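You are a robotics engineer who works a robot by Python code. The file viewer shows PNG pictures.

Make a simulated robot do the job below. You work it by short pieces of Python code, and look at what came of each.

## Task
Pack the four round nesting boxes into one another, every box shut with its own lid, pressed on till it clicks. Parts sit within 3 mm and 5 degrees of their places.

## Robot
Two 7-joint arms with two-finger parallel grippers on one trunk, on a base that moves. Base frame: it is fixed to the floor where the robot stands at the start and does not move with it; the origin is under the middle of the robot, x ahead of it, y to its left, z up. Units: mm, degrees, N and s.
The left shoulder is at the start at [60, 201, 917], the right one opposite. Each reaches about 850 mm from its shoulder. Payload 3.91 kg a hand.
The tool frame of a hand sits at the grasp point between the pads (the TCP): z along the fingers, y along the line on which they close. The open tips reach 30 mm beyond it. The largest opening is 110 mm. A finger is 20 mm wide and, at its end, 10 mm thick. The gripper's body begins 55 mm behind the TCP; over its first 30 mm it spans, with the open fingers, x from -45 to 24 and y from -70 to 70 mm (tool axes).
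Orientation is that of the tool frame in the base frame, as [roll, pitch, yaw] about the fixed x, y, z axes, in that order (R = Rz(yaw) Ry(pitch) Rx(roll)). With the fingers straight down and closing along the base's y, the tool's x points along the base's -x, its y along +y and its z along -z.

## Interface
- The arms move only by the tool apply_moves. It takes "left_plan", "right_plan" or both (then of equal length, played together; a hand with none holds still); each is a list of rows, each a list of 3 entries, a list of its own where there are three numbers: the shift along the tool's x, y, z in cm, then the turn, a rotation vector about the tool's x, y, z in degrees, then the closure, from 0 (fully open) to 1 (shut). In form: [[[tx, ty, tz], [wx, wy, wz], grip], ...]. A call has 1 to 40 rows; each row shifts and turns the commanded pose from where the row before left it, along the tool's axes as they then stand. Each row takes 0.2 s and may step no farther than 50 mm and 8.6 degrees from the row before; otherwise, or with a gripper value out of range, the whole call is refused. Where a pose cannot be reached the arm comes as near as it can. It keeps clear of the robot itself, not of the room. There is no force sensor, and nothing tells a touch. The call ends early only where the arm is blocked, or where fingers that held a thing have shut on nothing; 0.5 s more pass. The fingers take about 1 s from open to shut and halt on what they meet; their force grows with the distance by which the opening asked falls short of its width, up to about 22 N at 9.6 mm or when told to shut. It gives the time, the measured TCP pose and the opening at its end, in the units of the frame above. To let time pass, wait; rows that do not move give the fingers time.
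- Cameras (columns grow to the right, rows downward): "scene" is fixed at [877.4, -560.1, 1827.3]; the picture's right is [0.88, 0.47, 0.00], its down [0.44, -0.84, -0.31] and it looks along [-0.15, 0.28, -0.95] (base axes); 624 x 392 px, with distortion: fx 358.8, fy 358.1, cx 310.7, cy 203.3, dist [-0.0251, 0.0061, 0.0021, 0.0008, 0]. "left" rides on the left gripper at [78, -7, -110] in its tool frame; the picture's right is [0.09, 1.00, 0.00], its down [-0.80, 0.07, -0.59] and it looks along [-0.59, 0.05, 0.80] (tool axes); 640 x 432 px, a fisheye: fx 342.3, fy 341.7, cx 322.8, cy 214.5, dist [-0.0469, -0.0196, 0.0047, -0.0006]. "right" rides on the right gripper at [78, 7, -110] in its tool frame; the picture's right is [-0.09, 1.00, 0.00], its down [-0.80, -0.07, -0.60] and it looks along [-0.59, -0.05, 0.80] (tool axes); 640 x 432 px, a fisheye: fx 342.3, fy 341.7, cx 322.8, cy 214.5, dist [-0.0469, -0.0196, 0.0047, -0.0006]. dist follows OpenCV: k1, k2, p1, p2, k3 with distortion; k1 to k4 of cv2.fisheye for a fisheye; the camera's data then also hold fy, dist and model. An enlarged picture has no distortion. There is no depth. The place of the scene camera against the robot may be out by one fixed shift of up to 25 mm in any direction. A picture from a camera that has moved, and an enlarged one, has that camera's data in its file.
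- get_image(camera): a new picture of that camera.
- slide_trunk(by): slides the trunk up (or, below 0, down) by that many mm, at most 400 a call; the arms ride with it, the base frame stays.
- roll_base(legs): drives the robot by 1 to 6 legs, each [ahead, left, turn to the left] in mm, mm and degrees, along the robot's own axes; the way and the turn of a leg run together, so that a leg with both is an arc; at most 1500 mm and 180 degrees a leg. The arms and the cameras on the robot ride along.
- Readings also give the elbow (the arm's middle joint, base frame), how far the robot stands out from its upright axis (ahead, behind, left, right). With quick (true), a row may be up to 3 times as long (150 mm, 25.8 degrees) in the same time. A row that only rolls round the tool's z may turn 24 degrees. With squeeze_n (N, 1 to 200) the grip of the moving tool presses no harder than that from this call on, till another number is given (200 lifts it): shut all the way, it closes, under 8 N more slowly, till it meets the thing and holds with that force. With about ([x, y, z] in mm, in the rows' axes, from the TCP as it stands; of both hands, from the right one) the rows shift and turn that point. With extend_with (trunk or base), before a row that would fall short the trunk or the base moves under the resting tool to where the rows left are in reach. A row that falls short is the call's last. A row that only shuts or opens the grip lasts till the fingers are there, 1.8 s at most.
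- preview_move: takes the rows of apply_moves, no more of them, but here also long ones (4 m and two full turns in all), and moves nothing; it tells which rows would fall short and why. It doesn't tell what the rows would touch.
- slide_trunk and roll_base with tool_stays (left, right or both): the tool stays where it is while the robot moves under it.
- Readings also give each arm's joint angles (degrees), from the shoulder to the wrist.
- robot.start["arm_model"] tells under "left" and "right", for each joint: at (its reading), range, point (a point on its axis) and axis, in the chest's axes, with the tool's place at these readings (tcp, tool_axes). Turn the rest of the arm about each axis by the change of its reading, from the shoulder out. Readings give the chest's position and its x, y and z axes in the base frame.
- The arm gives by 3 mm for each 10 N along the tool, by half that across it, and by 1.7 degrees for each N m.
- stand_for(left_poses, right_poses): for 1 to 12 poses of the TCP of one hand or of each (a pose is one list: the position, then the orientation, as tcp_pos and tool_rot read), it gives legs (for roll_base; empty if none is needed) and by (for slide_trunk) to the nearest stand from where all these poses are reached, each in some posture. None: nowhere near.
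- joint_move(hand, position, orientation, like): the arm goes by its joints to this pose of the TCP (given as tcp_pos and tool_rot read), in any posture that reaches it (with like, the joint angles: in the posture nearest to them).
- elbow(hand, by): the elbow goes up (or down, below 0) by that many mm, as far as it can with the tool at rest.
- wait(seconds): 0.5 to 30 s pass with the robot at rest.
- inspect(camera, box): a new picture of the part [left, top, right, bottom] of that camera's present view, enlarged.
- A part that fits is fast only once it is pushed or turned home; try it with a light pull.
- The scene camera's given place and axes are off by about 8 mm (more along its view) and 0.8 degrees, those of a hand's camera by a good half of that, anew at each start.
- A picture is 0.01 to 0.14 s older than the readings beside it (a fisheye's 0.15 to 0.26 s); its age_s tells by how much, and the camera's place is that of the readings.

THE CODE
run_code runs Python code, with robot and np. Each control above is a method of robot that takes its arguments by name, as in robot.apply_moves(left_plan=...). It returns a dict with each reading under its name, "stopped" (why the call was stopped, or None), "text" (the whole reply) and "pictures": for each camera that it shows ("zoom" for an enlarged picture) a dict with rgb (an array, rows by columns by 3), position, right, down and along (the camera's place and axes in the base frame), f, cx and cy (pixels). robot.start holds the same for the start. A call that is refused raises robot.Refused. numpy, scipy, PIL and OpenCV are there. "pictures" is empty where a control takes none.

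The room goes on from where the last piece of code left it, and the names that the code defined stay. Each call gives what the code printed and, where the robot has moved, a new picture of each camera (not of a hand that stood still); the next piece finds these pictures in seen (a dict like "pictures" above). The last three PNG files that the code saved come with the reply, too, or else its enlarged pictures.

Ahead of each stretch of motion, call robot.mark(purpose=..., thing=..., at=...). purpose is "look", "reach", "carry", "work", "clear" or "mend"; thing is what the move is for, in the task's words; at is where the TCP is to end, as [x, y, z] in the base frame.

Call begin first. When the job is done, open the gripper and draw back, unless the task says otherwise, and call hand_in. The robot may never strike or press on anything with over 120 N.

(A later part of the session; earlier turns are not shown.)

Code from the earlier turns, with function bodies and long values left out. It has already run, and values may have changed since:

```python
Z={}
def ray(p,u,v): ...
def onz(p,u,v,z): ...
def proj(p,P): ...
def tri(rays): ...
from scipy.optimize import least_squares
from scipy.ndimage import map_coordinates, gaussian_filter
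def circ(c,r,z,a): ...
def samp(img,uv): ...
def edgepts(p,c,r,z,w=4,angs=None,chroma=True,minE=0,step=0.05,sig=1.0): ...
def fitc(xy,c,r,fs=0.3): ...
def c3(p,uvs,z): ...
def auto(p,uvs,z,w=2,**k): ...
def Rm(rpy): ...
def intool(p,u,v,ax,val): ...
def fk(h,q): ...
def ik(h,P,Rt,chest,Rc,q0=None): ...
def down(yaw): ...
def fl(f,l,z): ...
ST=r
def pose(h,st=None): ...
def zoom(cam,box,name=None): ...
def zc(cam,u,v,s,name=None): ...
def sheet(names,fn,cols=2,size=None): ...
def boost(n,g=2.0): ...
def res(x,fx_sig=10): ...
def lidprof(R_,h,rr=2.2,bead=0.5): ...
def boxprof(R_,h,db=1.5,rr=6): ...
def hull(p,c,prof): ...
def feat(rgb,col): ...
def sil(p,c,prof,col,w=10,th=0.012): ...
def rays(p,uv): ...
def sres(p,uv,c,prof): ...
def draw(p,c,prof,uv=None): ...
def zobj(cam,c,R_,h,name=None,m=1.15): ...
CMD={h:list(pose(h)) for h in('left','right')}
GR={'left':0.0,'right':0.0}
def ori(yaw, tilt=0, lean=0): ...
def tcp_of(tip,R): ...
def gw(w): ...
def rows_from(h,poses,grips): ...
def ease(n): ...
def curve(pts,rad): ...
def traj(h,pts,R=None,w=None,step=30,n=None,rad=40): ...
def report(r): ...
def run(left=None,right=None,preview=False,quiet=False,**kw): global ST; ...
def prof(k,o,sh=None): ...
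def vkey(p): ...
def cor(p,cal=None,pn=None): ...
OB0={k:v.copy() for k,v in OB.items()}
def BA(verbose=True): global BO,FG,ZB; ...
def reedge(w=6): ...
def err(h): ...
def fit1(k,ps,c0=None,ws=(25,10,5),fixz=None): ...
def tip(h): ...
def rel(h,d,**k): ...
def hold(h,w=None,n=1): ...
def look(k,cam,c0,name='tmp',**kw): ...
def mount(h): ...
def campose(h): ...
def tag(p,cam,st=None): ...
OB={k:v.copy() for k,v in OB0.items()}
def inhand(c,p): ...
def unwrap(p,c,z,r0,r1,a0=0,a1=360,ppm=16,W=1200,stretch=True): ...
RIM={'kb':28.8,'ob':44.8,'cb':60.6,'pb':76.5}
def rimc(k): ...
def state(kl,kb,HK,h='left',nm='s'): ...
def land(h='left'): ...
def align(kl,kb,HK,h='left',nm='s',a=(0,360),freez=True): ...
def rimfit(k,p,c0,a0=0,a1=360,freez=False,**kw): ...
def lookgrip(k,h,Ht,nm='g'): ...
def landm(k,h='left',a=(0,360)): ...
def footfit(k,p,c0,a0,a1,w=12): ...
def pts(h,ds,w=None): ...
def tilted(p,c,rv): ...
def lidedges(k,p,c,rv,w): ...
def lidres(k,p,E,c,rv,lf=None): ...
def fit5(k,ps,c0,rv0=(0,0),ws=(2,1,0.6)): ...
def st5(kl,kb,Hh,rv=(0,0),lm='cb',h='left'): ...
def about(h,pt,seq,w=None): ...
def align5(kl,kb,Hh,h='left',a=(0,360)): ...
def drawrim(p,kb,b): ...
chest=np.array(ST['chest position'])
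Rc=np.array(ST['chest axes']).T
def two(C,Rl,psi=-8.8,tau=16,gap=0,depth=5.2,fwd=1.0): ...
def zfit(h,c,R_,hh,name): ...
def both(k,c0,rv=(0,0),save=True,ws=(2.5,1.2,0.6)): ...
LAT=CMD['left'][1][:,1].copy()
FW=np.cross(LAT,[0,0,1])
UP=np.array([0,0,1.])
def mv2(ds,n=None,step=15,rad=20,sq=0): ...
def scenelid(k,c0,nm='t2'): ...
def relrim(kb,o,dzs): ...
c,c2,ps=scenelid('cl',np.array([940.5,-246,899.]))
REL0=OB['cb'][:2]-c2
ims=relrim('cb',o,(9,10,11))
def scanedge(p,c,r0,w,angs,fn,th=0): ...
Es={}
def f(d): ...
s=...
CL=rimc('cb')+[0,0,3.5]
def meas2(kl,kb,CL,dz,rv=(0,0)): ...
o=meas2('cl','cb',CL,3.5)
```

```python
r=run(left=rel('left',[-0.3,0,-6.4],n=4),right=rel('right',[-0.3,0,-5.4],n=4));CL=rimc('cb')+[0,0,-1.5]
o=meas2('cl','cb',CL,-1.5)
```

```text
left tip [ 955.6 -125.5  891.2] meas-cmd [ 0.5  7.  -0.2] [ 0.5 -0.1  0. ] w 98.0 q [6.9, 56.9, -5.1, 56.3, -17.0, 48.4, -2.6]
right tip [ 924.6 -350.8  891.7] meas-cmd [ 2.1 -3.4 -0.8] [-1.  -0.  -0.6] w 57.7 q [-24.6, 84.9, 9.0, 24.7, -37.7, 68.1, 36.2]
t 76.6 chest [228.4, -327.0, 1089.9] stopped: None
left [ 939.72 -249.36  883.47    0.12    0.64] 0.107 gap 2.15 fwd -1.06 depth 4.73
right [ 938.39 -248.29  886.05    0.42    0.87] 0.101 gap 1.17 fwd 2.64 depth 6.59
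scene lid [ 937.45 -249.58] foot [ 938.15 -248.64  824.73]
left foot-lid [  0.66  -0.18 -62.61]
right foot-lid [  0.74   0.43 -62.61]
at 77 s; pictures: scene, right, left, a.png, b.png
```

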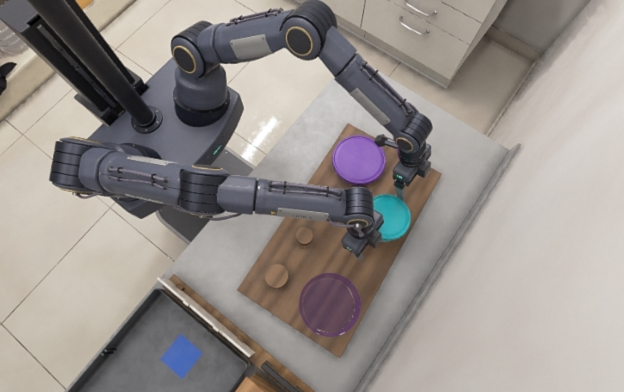

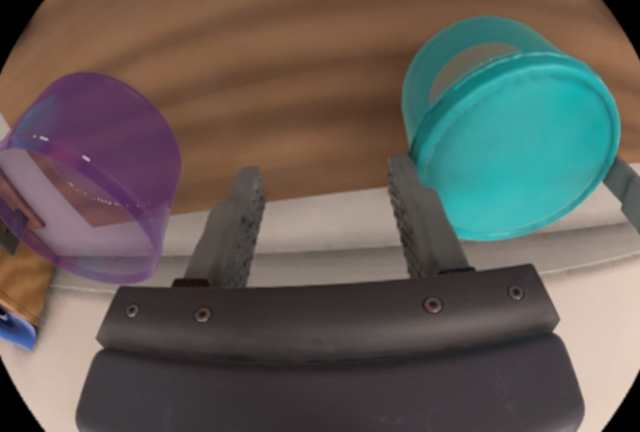

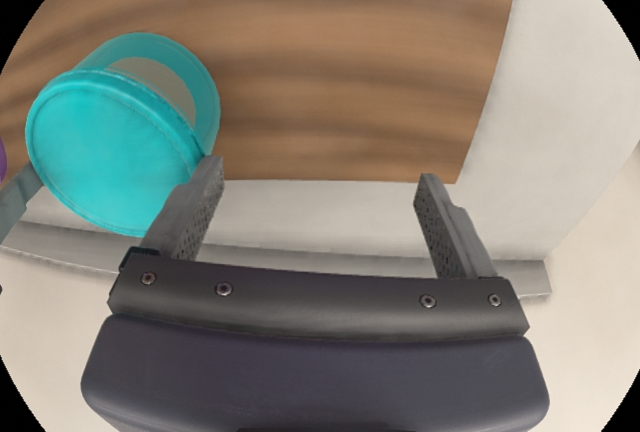

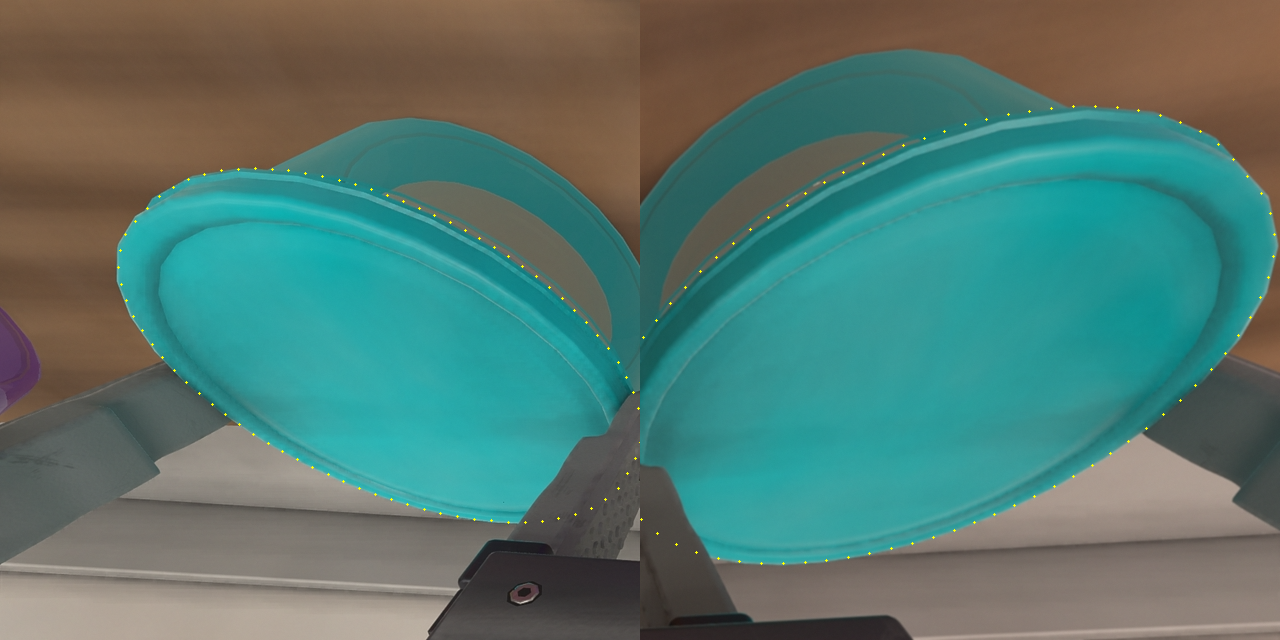

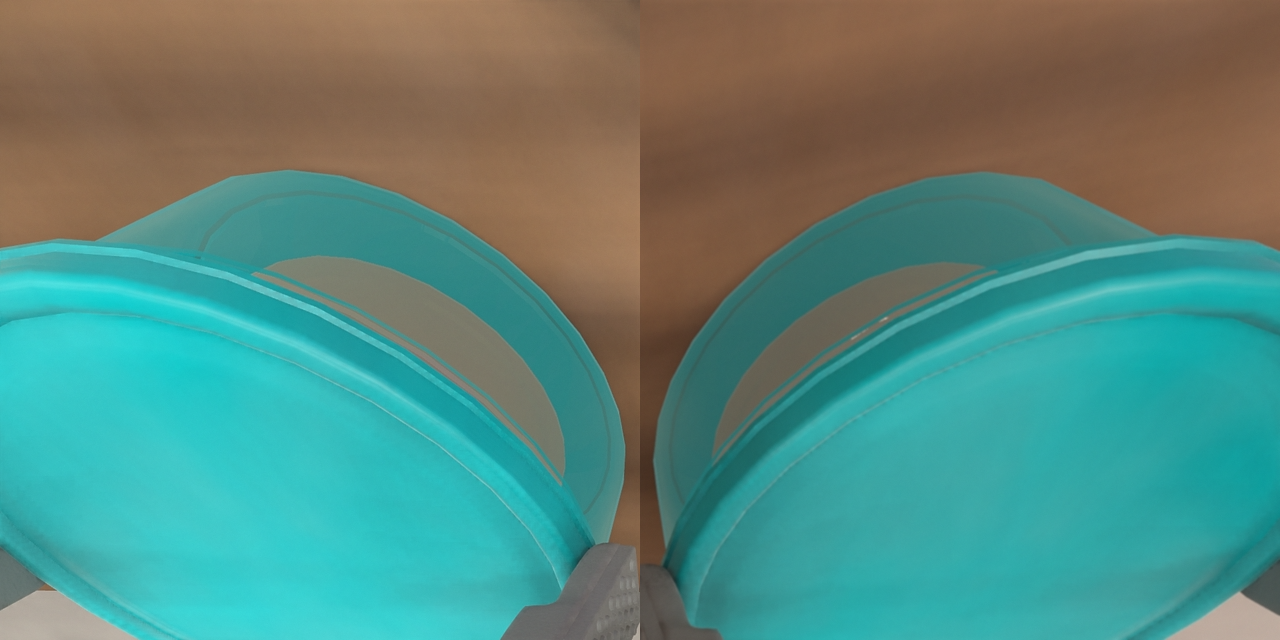

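```python
robot.mark(purpose='work',thing='lid of the cyan box',at=(CMD['right'][0]+[0,0,-3]).round().tolist())
seq=[(1.5,0.3),(3,1.5),(3.5,4),(3.5,6.5),(3.5,8.5),(3.5,9.3)]
r=run(left=pts('left',[-s_*LAT-d_*UP for s_,d_ in seq]),right=pts('right',[s_*LAT-d_*UP for s_,d_ in seq]));CL=rimc('cb')+[0,0,-6]
o=meas2('cl','cb',CL,-6)
```

```text
left tip [ 954.9 -126.4  887.9] meas-cmd [0.2 9.7 5.8] [ 0.2 -0.2  0.1] w 96.6 q [7.2, 57.5, -4.8, 55.9, -16.7, 48.0, -2.8]
right tip [ 925.4 -351.1  889.2] meas-cmd [ 2.2 -7.2  5.9] [-0.8 -0.6 -0.9] w 55.9 q [-24.6, 85.9, 8.9, 23.5, -37.7, 67.7, 36.2]
t 78.0 chest [227.0, -326.2, 1092.8] stopped: None
left [ 939.48 -248.21  884.29   -0.27    0.26] 0.115 gap 0.29 fwd -1.17 depth 6.54
right [ 938.31 -248.33  882.57    0.17    0.02] 0.11 gap 1.08 fwd 3.38 depth 6.27
scene lid [ 938.28 -249.04] foot [ 938.59 -248.86  824.73]
left foot-lid [ -0.18  -0.29 -58.11]
right foot-lid [ -0.23  -0.14 -58.11]
at 78 s; pictures: scene, a.png, b.png
```

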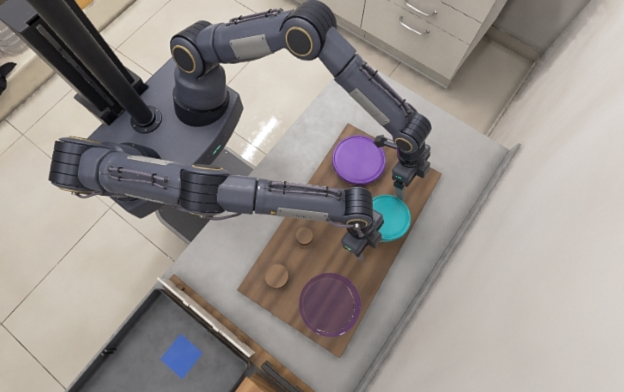

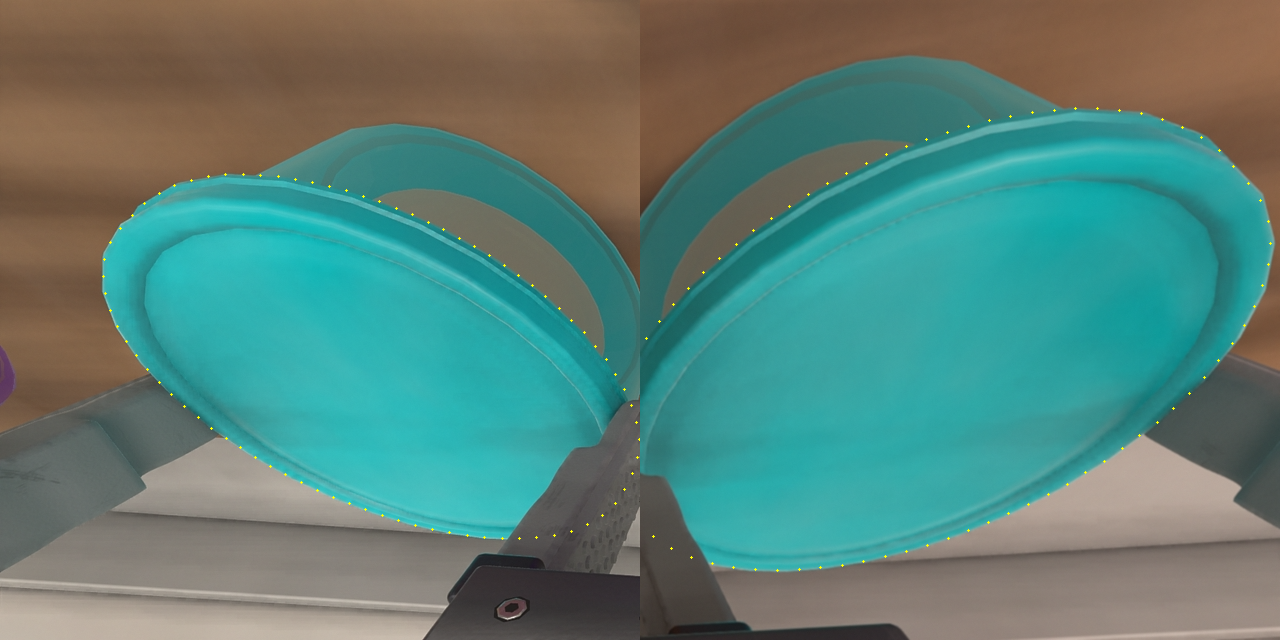

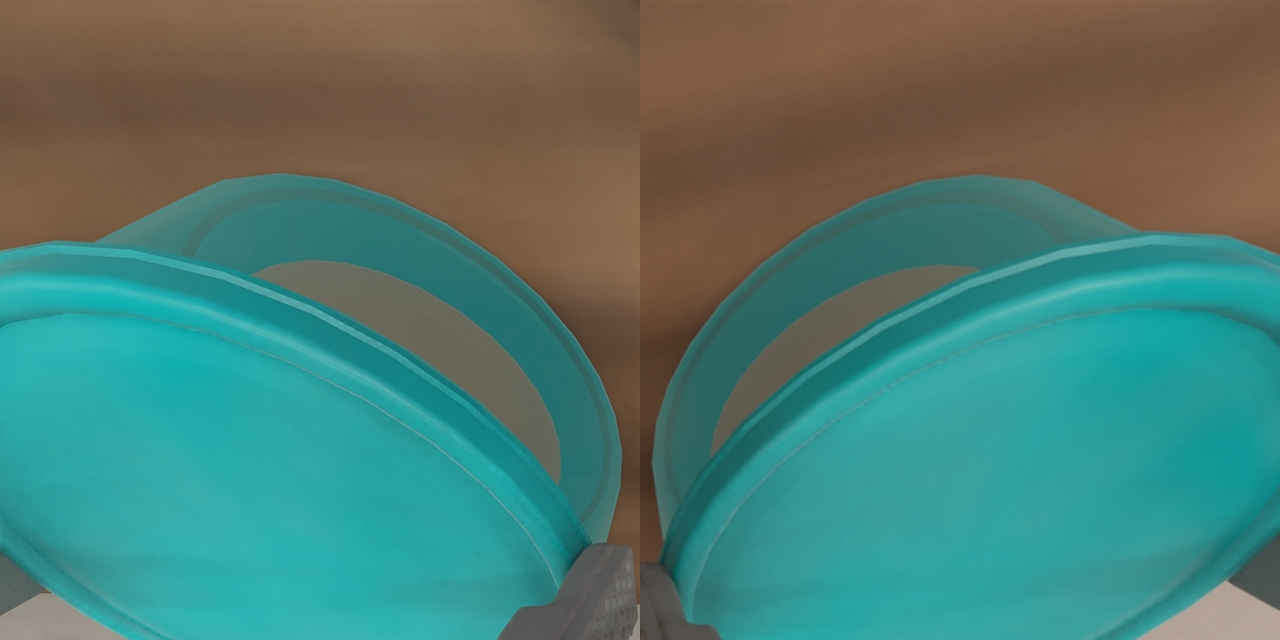

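```python
Z['c_pl'],Z['c_pr']=Z['bl'],Z['br']
r=run(**mv2([[0,0,14]],n=5));CL=rimc('cb')+[0,0,1]
o=meas2('cl','cb',CL,-6)
```

```text
left tip [ 957.  -125.8  894.8] meas-cmd [ 2.4  9.9 -1.3] [ 0.9 -0.   0. ] w 96.8 q [6.4, 56.7, -5.4, 56.0, -17.2, 49.0, -2.4]
right tip [ 925.4 -349.   897.3] meas-cmd [ 2.4 -4.8  0.1] [-1.5 -0.1 -0.8] w 56.6 q [-25.1, 85.4, 8.8, 22.8, -37.5, 69.5, 35.9]
t 79.4 chest [229.5, -327.2, 1091.4] stopped: None
left [ 939.95 -248.44  889.36   -0.89    0.31] 0.106 gap 1.50 fwd -1.52 depth 6.30
right [ 939.74 -247.53  889.09   -0.5     0.38] 0.104 gap 0.93 fwd 3.10 depth 5.61
scene lid [ 939.27 -245.97] foot [ 939.21 -246.92  824.73]
left foot-lid [ -0.54   0.1  -58.11]
right foot-lid [ -0.33  -0.44 -58.11]
at 79 s; pictures: scene, right, left, a.png, b.png
```

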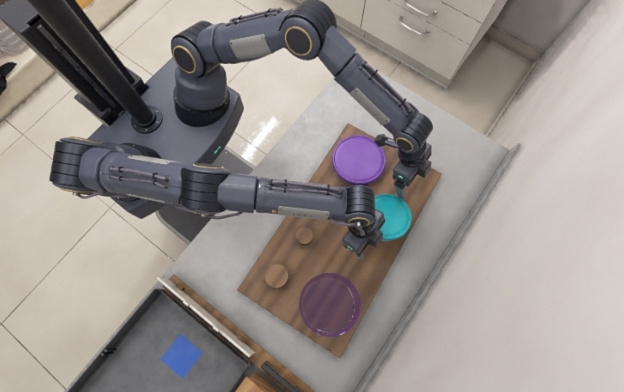

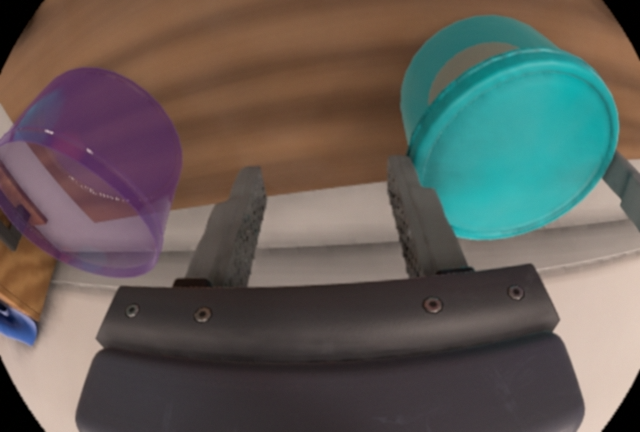

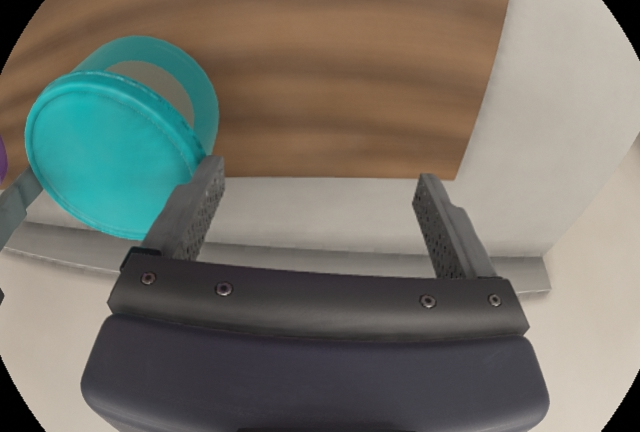

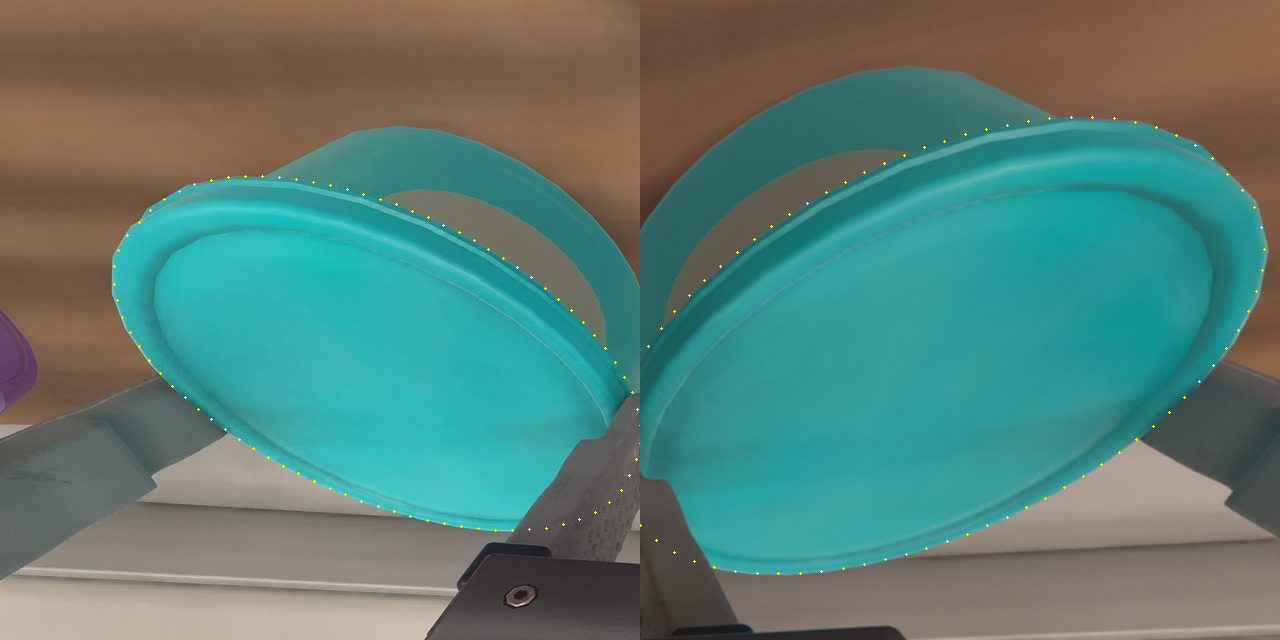

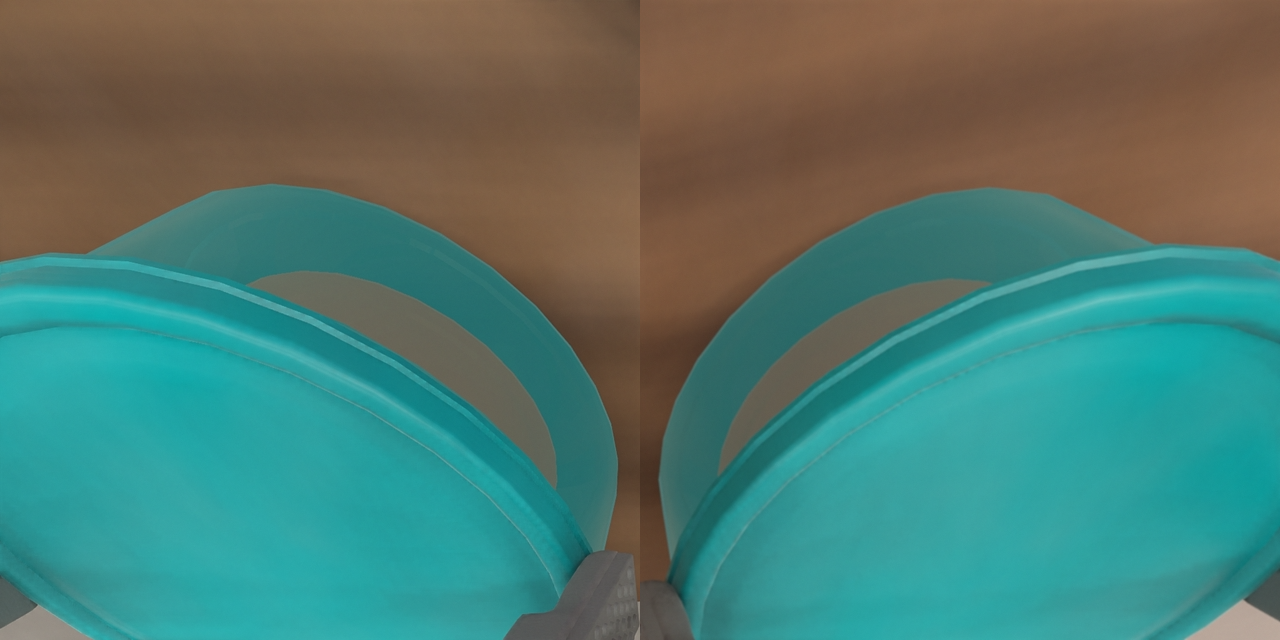

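```python
ps=cor(zobj('scene',rimc('pb'),78,0,'t2'));print(fit1('pb',[ps],OB['pb'][:3],fixz=OB['pb'][2],ws=(8,4)),OB['pb'])
CL=np.array([938.9,-248.1,889.2])
tg=rimc('pb')+[0,0,6];D=tg-CL;u=np.r_[D[:2],0]/np.linalg.norm(D[:2]);hh=978-CL[2]
robot.mark(purpose='carry',thing='cyan box, shut',at=(CMD['right'][0]+D-[0,0,6]).round().tolist())
m=mv2([u*75+hh*UP,[D[0],D[1],hh],D],step=13,rad=18)
run(**m,preview=True)
for i in(3,8,11,14,22,25): print([ik(h,*m[h][0][i],chest,Rc,ST[h+'_joint angles'])[0][3] for h in m])
```

```text
(array([ 905.39, -527.02,  824.74]), 0.08, [155]) [ 905.38 -527.    824.74   76.92   80.08]
every row is in reach
[np.float64(56.0), np.float64(27.0)]
[np.float64(55.0), np.float64(34.0)]
[np.float64(53.0), np.float64(39.0)]
[np.float64(52.0), np.float64(45.0)]
[np.float64(39.0), np.float64(51.0)]
[np.float64(41.0), np.float64(53.0)]
at 79 s; pictures: scene, 688_zoom.png
```

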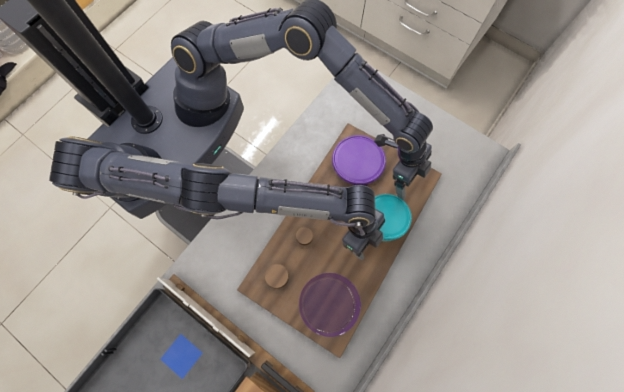

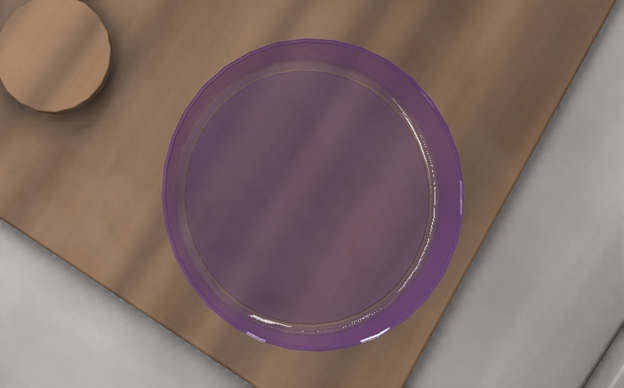

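```python
r=run(**m);CL=tg
o=both('cl',CL)
c,c2,ps=scenelid('cl',CL);print('scene lid',c,c2,'box-lid',OB['pb'][:2]-c2)
zobj('scene',rimc('pb'),85,0,'t2');sheet(['t2'],'b.png',1)
```

```text
left tip [ 923.7 -408.8  917.2] meas-cmd [ 2.7  5.8 -0.4] [1.  0.  0.1] w 96.9 q [-21.0, 70.2, -8.9, 43.8, -19.1, 58.4, 24.7]
right tip [ 887.9 -630.3  917.7] meas-cmd [-1.6 -7.3 -1.1] [-1.3 -0.1 -1. ] w 56.9 q [2.3, 59.1, 11.2, 55.6, -38.7, 55.1, 19.6]
t 85.8 chest [227.7, -328.3, 1091.6] stopped: None
left [ 904.76 -529.62  911.05   -0.43    0.3 ] 0.095 gap 1.72 fwd 0.65 depth 5.82
right [ 905.43 -529.07  908.56   -0.1     0.34] 0.119 gap 1.55 fwd 0.64 depth 5.55
scene lid [ 903.27 -529.72  910.81] [ 903.3  -529.76] box-lid [2.08 2.76]
at 86 s; pictures: scene, right, left, a.png, b.png
```

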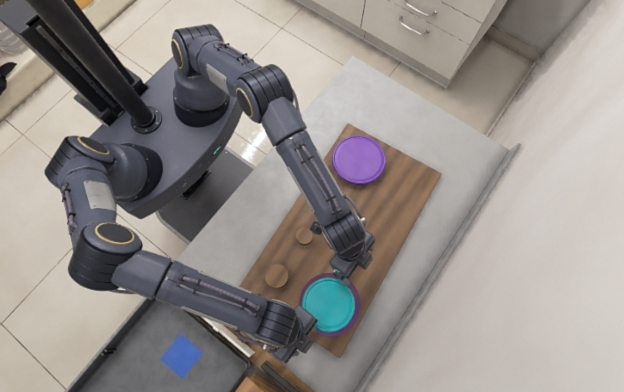

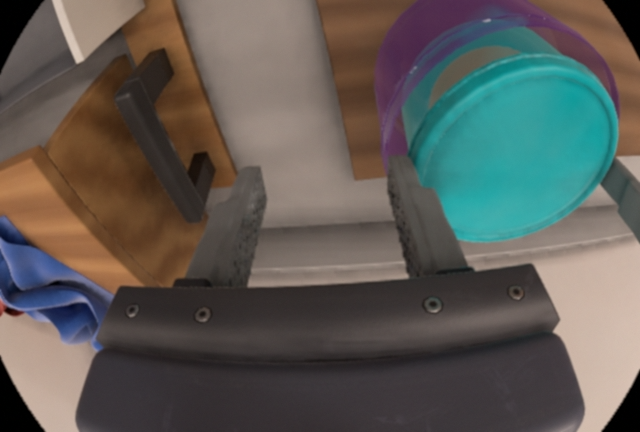

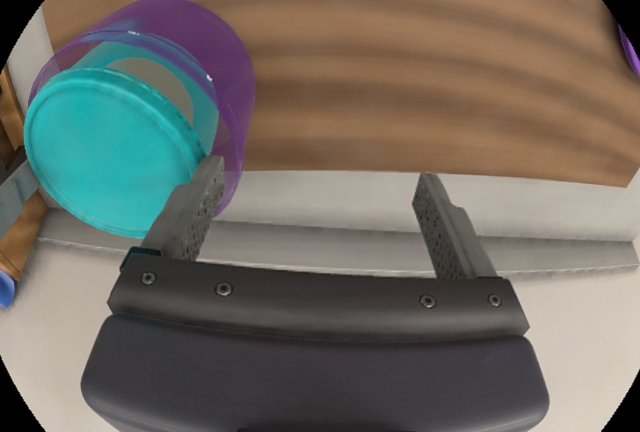

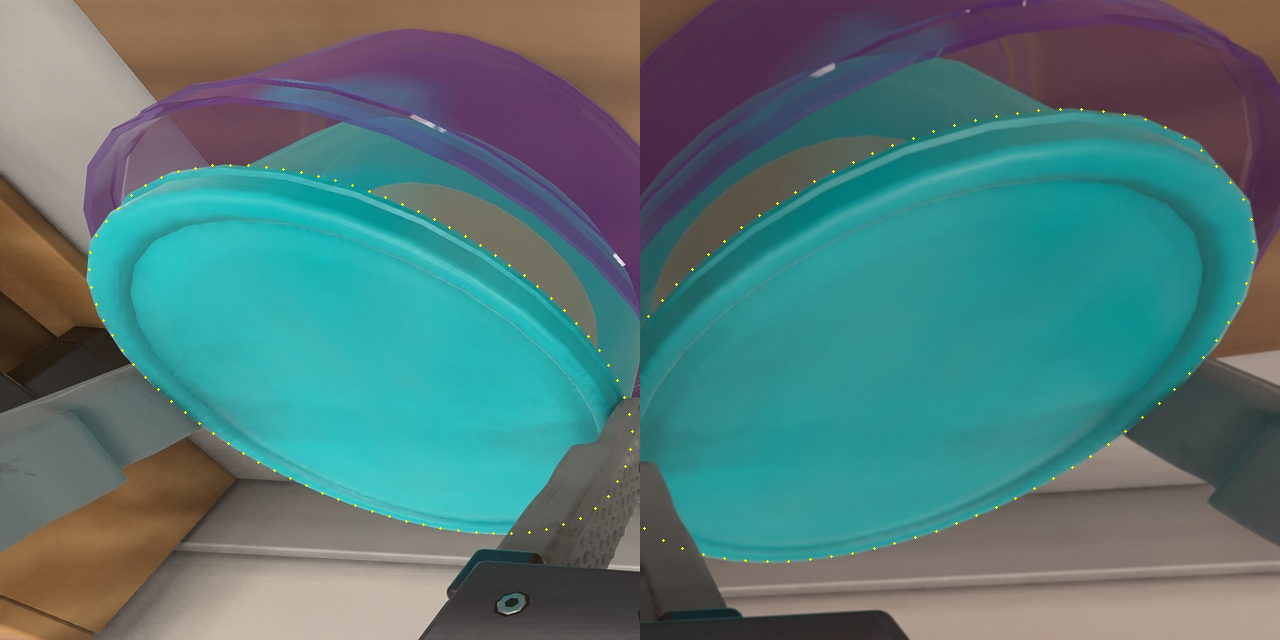

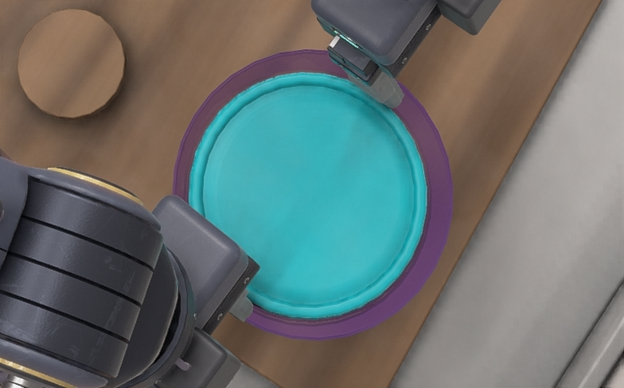

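```python
r=run(**mv2([[2.0,2.6,-5.2]],n=5,sq=-4.5));CL=rimc('pb')+[0,0,0]
o=both('cl',CL)
c,c2,ps=scenelid('cl',CL);print('scene lid',c,c2,'box-lid',OB['pb'][:2]-c2)
for h in o:
    cc=o[h]['x'][:3];p=cor(zfit(h,rimc('pb'),77,0,'t'+h[0]),pn={});b,sc=rimfit('pb',p,cc,freez=True);print(h,'rim-lid',b-cc,sc)
zobj('scene',rimc('pb'),85,0,'t2');sheet(['t2'],'b.png',1)
```

```text
left tip [ 923.2 -403.2  912.6] meas-cmd [-0.5  4.6  0.2] [ 0.5  0.  -0.1] w 98.4 q [-20.3, 70.0, -8.7, 44.9, -18.9, 57.1, 24.3]
right tip [ 889.  -628.2  913.3] meas-cmd [-1.7 -3.5 -0.3] [-0.9  0.  -0.4] w 58.3 q [2.4, 59.5, 11.3, 55.6, -38.5, 54.7, 19.3]
t 87.2 chest [227.6, -328.3, 1091.6] stopped: None
left [ 904.98 -527.32  906.94   -0.58    0.29] 0.091 gap 1.74 fwd 0.24 depth 6.03
right [ 903.95 -525.09  904.9    -0.46    0.06] 0.129 gap 2.19 fwd 1.10 depth 4.99
scene lid [ 903.88 -526.34  904.81] [ 903.93 -526.33] box-lid [ 1.45 -0.67]
left rim-lid [ 0.54  0.52 -0.83] 6.12
right rim-lid [-0.08 -1.75 -0.09] 5.83
at 87 s; pictures: scene, right, left, a.png, b.png
```

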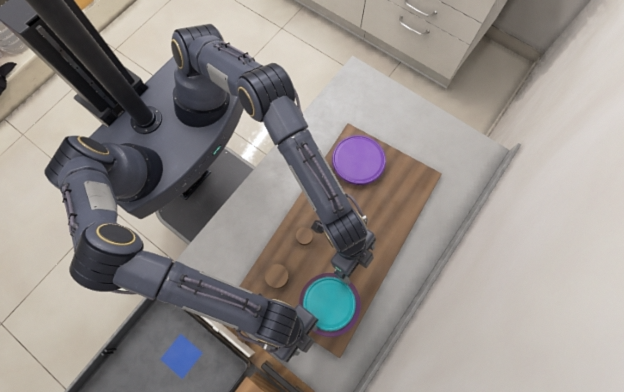

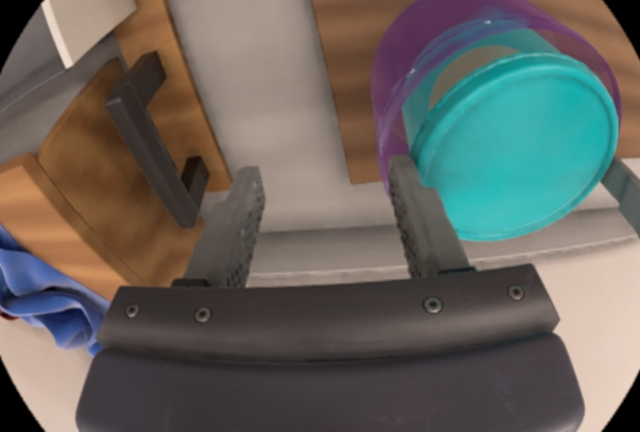

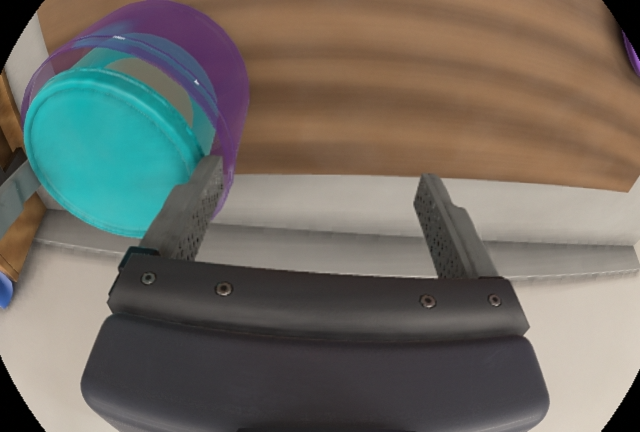

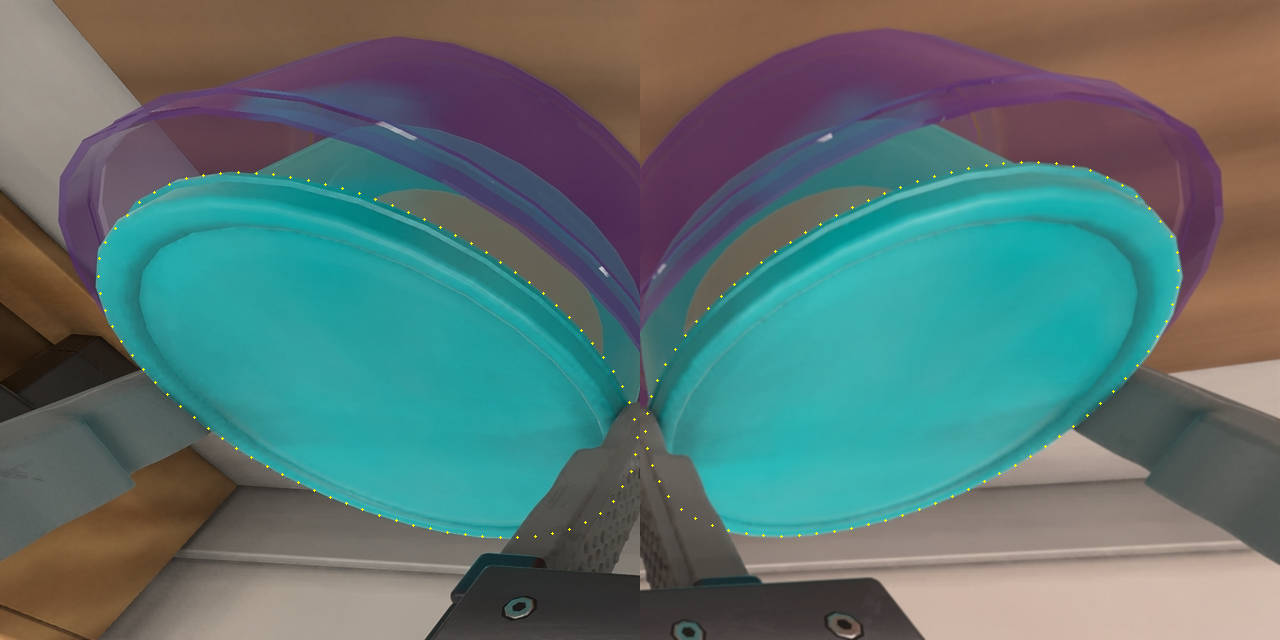

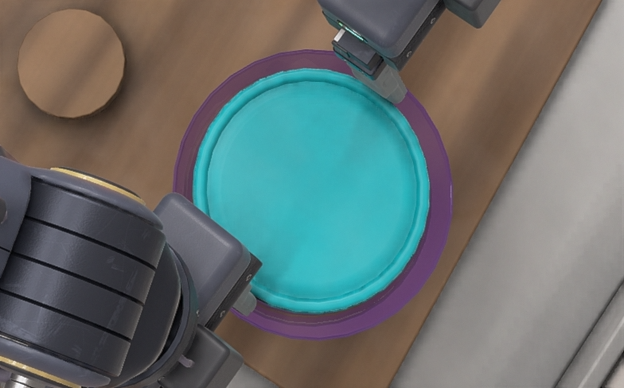

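```python
r=run(left=rel('left',np.array([1.5,-0.3,-0.4])+1.2*LAT,n=3),right=rel('right',np.array([1.5,-0.3,-1.3])-1.2*LAT,n=3))
o=both('cl',CL,save=False)
c,c2,ps=scenelid('cl',CL);print('scene lid',c,c2,'box-lid',OB['pb'][:2]-c2)
zobj('scene',rimc('pb'),85,0,'t2');sheet(['t2'],'b.png',1)
```

```text
left tip [ 925.5 -405.   911.7] meas-cmd [ 0.1  2.  -0.3] [ 0.4  0.  -0.1] w 98.6 q [-20.2, 70.2, -8.6, 44.5, -18.8, 57.0, 24.1]
right tip [ 892.3 -629.5  912.9] meas-cmd [ 0.2 -3.4  0.6] [-0.7  0.  -0.5] w 58.3 q [2.6, 60.1, 11.5, 54.5, -38.2, 55.0, 18.7]
t 88.3 chest [227.6, -328.3, 1091.6] stopped: None
left [ 907.16 -527.59  904.63   -0.31    0.38] 0.104 gap 1.55 fwd 0.07 depth 5.99
right [ 907.44 -525.36  905.89    0.22    0.15] 0.124 gap 2.02 fwd 1.32 depth 5.90
scene lid [ 905.61 -527.23  904.81] [ 905.63 -527.23] box-lid [-0.26  0.23]
at 88 s; pictures: scene, b.png
```

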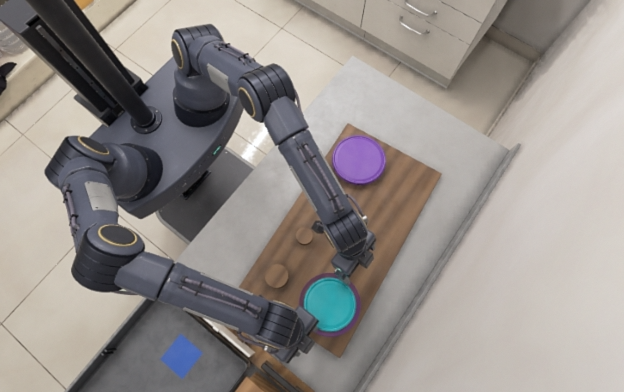

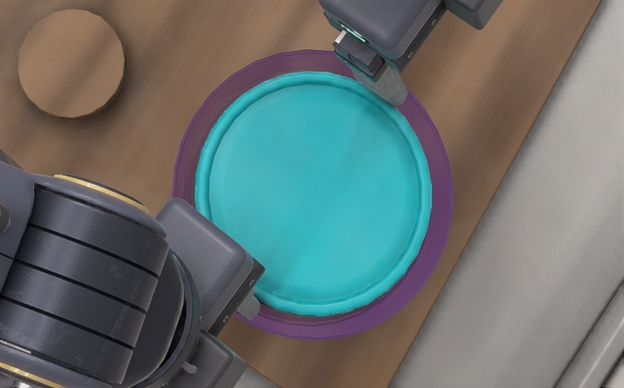

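```python
robot.mark(purpose='clear',thing='cyan box, shut',at=(CMD['right'][0]-9*LAT).round().tolist())
seq=[2,5,8,9]
r=run(left=pts('left',[s_*LAT for s_ in seq]),right=pts('right',[-s_*LAT for s_ in seq]))
CL=rimc('pb')-[0,0,19.3]
c,c2,ps=scenelid('cl',CL);ps=cor(zobj('scene',rimc('pb'),85,0,'t2'));pbc=fit1('pb',[ps],OB['pb'][:3],fixz=OB['pb'][2],ws=(8,4));print('scene lid',c,c2,'box',pbc,'box-lid',pbc[0][:2]-c2)
o=both('cl',CL);sheet(['t2'],'b.png',1)
```

```text
left tip [ 927.8 -396.9  912.9] meas-cmd [1.1 1.5 0.9] [-0.2  0.1 -0.1] w 99.6 q [-19.4, 69.4, -8.4, 45.6, -18.6, 56.1, 23.4]
right tip [ 889.6 -634.9  912.8] meas-cmd [-1.2 -0.3  0.5] [-0.1 -0.2 -0. ] w 60.0 q [3.5, 59.7, 12.0, 54.8, -37.8, 54.8, 17.5]
t 89.6 chest [227.6, -328.2, 1091.7] stopped: None
scene lid [ 905.08 -526.56  885.51] [ 905.11 -526.57] box (array([ 905.39, -527.03,  824.74]), 0.07, [121]) box-lid [ 0.28 -0.47]
left [ 905.12 -527.01  886.27   -0.17    0.08] 0.105 gap 7.65 fwd 1.96 depth -14.35
right [ 906.34 -526.69  885.43    0.2     0.04] 0.113 gap 5.73 fwd 1.53 depth -13.67
at 90 s; pictures: scene, right, left, a.png, b.png
```

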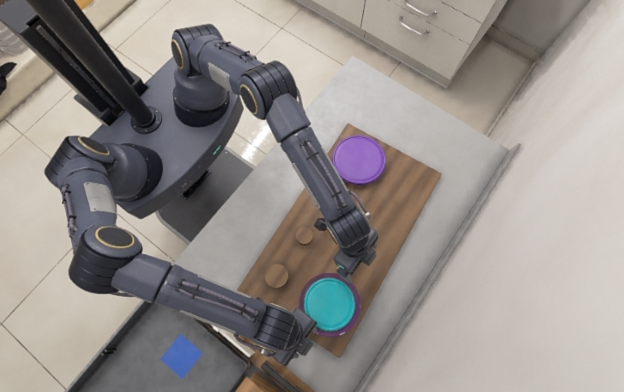

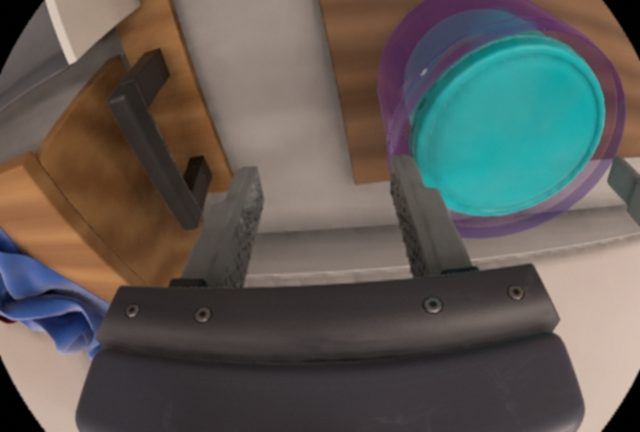

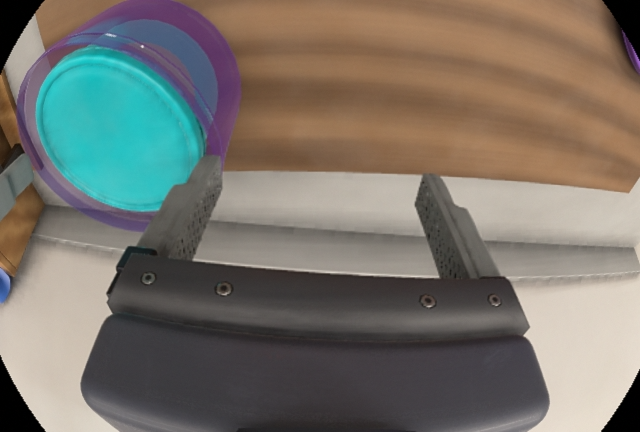

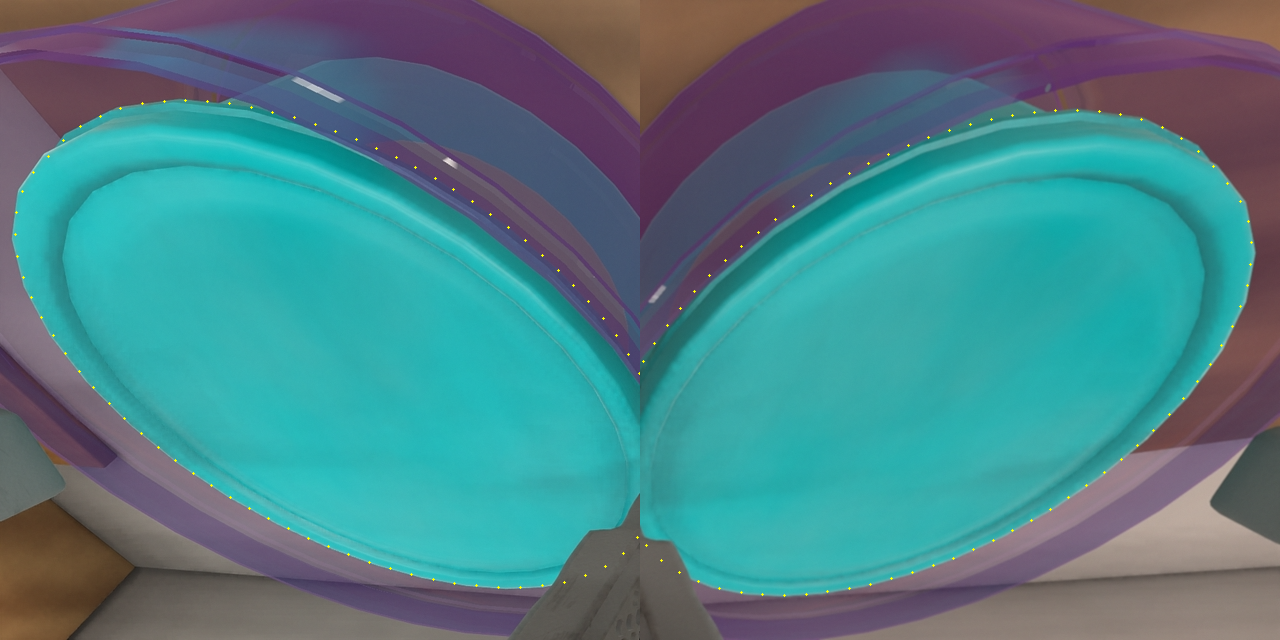

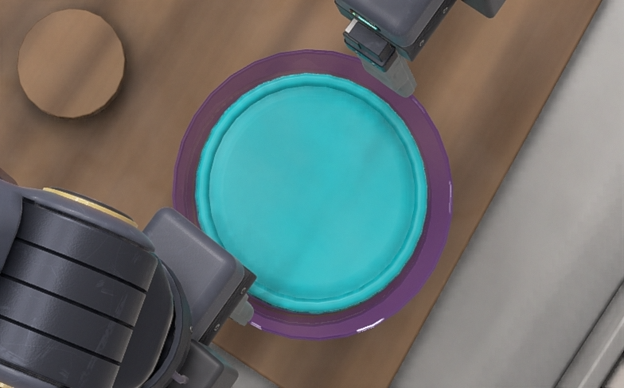

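```python
FT=11.7;WW={'left':100,'right':98}
G=two(OB['pl'][:3],79.7,gap=5,depth=7,fwd=0.8)
robot.mark(purpose='reach',thing='lid of the largest (purple) box',at=G['right'][0].round().tolist())
m={}
for h in G:
    g=G[h][0];P0=CMD[h][0];zt=P0[2]+32;mid=P0+0.8*(g-P0)
    m[h]=traj(h,[[P0[0],P0[1],zt],[mid[0],mid[1],zt],g+[0,0,55],g+[0,0,18]],G[h][1],w=WW[h],n=19,rad=25);m[h][1][:3]=[GR[h]]*3
run(**m,preview=True)
r=run(**m)
o=both('pl',OB['pl'][:3]);print(OB['pl'])
```

```text
every row is in reach
left tip [816.2  36.6 858.9] meas-cmd [ 2.   1.5 -1.8] [-0.2  0.1 -0.1] w 99.6 q [29.0, 38.7, -2.0, 87.3, -13.6, 30.6, -22.9]
right tip [ 769.3 -251.2  860.6] meas-cmd [-0.5  2.  -0.2] [-0.1 -0.2 -0. ] w 97.9 q [-36.8, 71.0, 6.0, 69.0, -43.8, 48.7, 67.9]
t 94.4 chest [228.9, -325.2, 1091.1] stopped: None
left [ 792.17 -111.41  837.5    -0.18   -0.02] 0.097 gap 7.78 fwd 2.03 depth -10.51
right [ 791.13 -108.21  838.14    0.2    -0.33] 0.097 gap 4.47 fwd 0.37 depth -10.07
[ 791.68 -109.45  837.79   79.71   10.09]
at 94 s; pictures: scene, right, left, a.png
```

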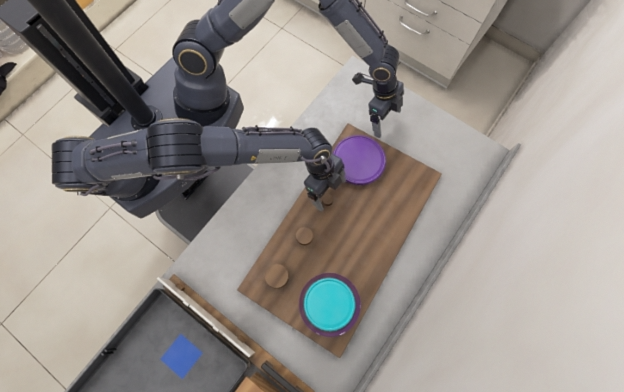

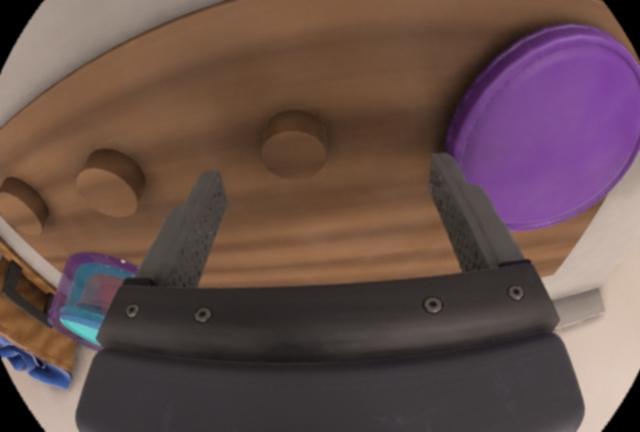

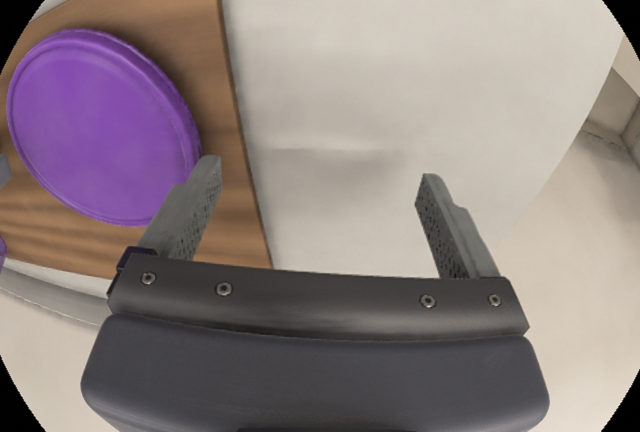

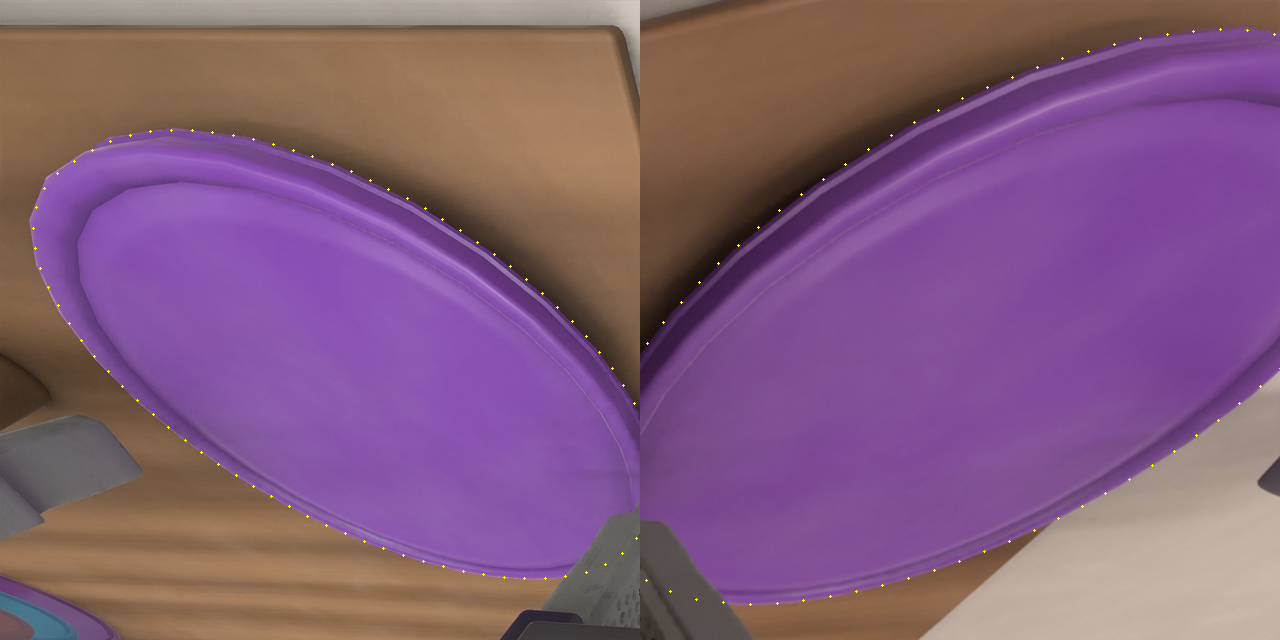

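```python
zc('right',95,298,50,'nest1')
r=run(left=rel('left',-4.6*LAT-0.9*FW-17.3*UP,n=4),right=rel('right',1.3*LAT+0.5*FW-17.1*UP,n=4))
o=both('pl',OB['pl'][:3]);sheet(['nest1'],'b.png',1)
```

```text
left tip [814.1  31.1 841.3] meas-cmd [ 1.4  0.5 -2.1] [-0.2  0.1 -0.1] w 99.6 q [28.7, 40.5, -2.6, 88.1, -14.0, 28.0, -22.3]
right tip [ 769.4 -250.6  842.3] meas-cmd [-1.1  1.4 -1.4] [-0.1 -0.2 -0. ] w 97.9 q [-36.7, 72.7, 5.2, 68.8, -44.2, 47.0, 68.6]
t 95.5 chest [228.9, -325.1, 1091.1] stopped: None
left [ 791.74 -110.25  836.1    -0.07   -0.01] 0.108 gap 0.90 fwd 1.50 depth 6.08
right [ 790.85 -108.4   835.99    0.17   -0.18] 0.115 gap 4.70 fwd 1.19 depth 5.76
at 96 s; pictures: scene, right, left, a.png, b.png
```

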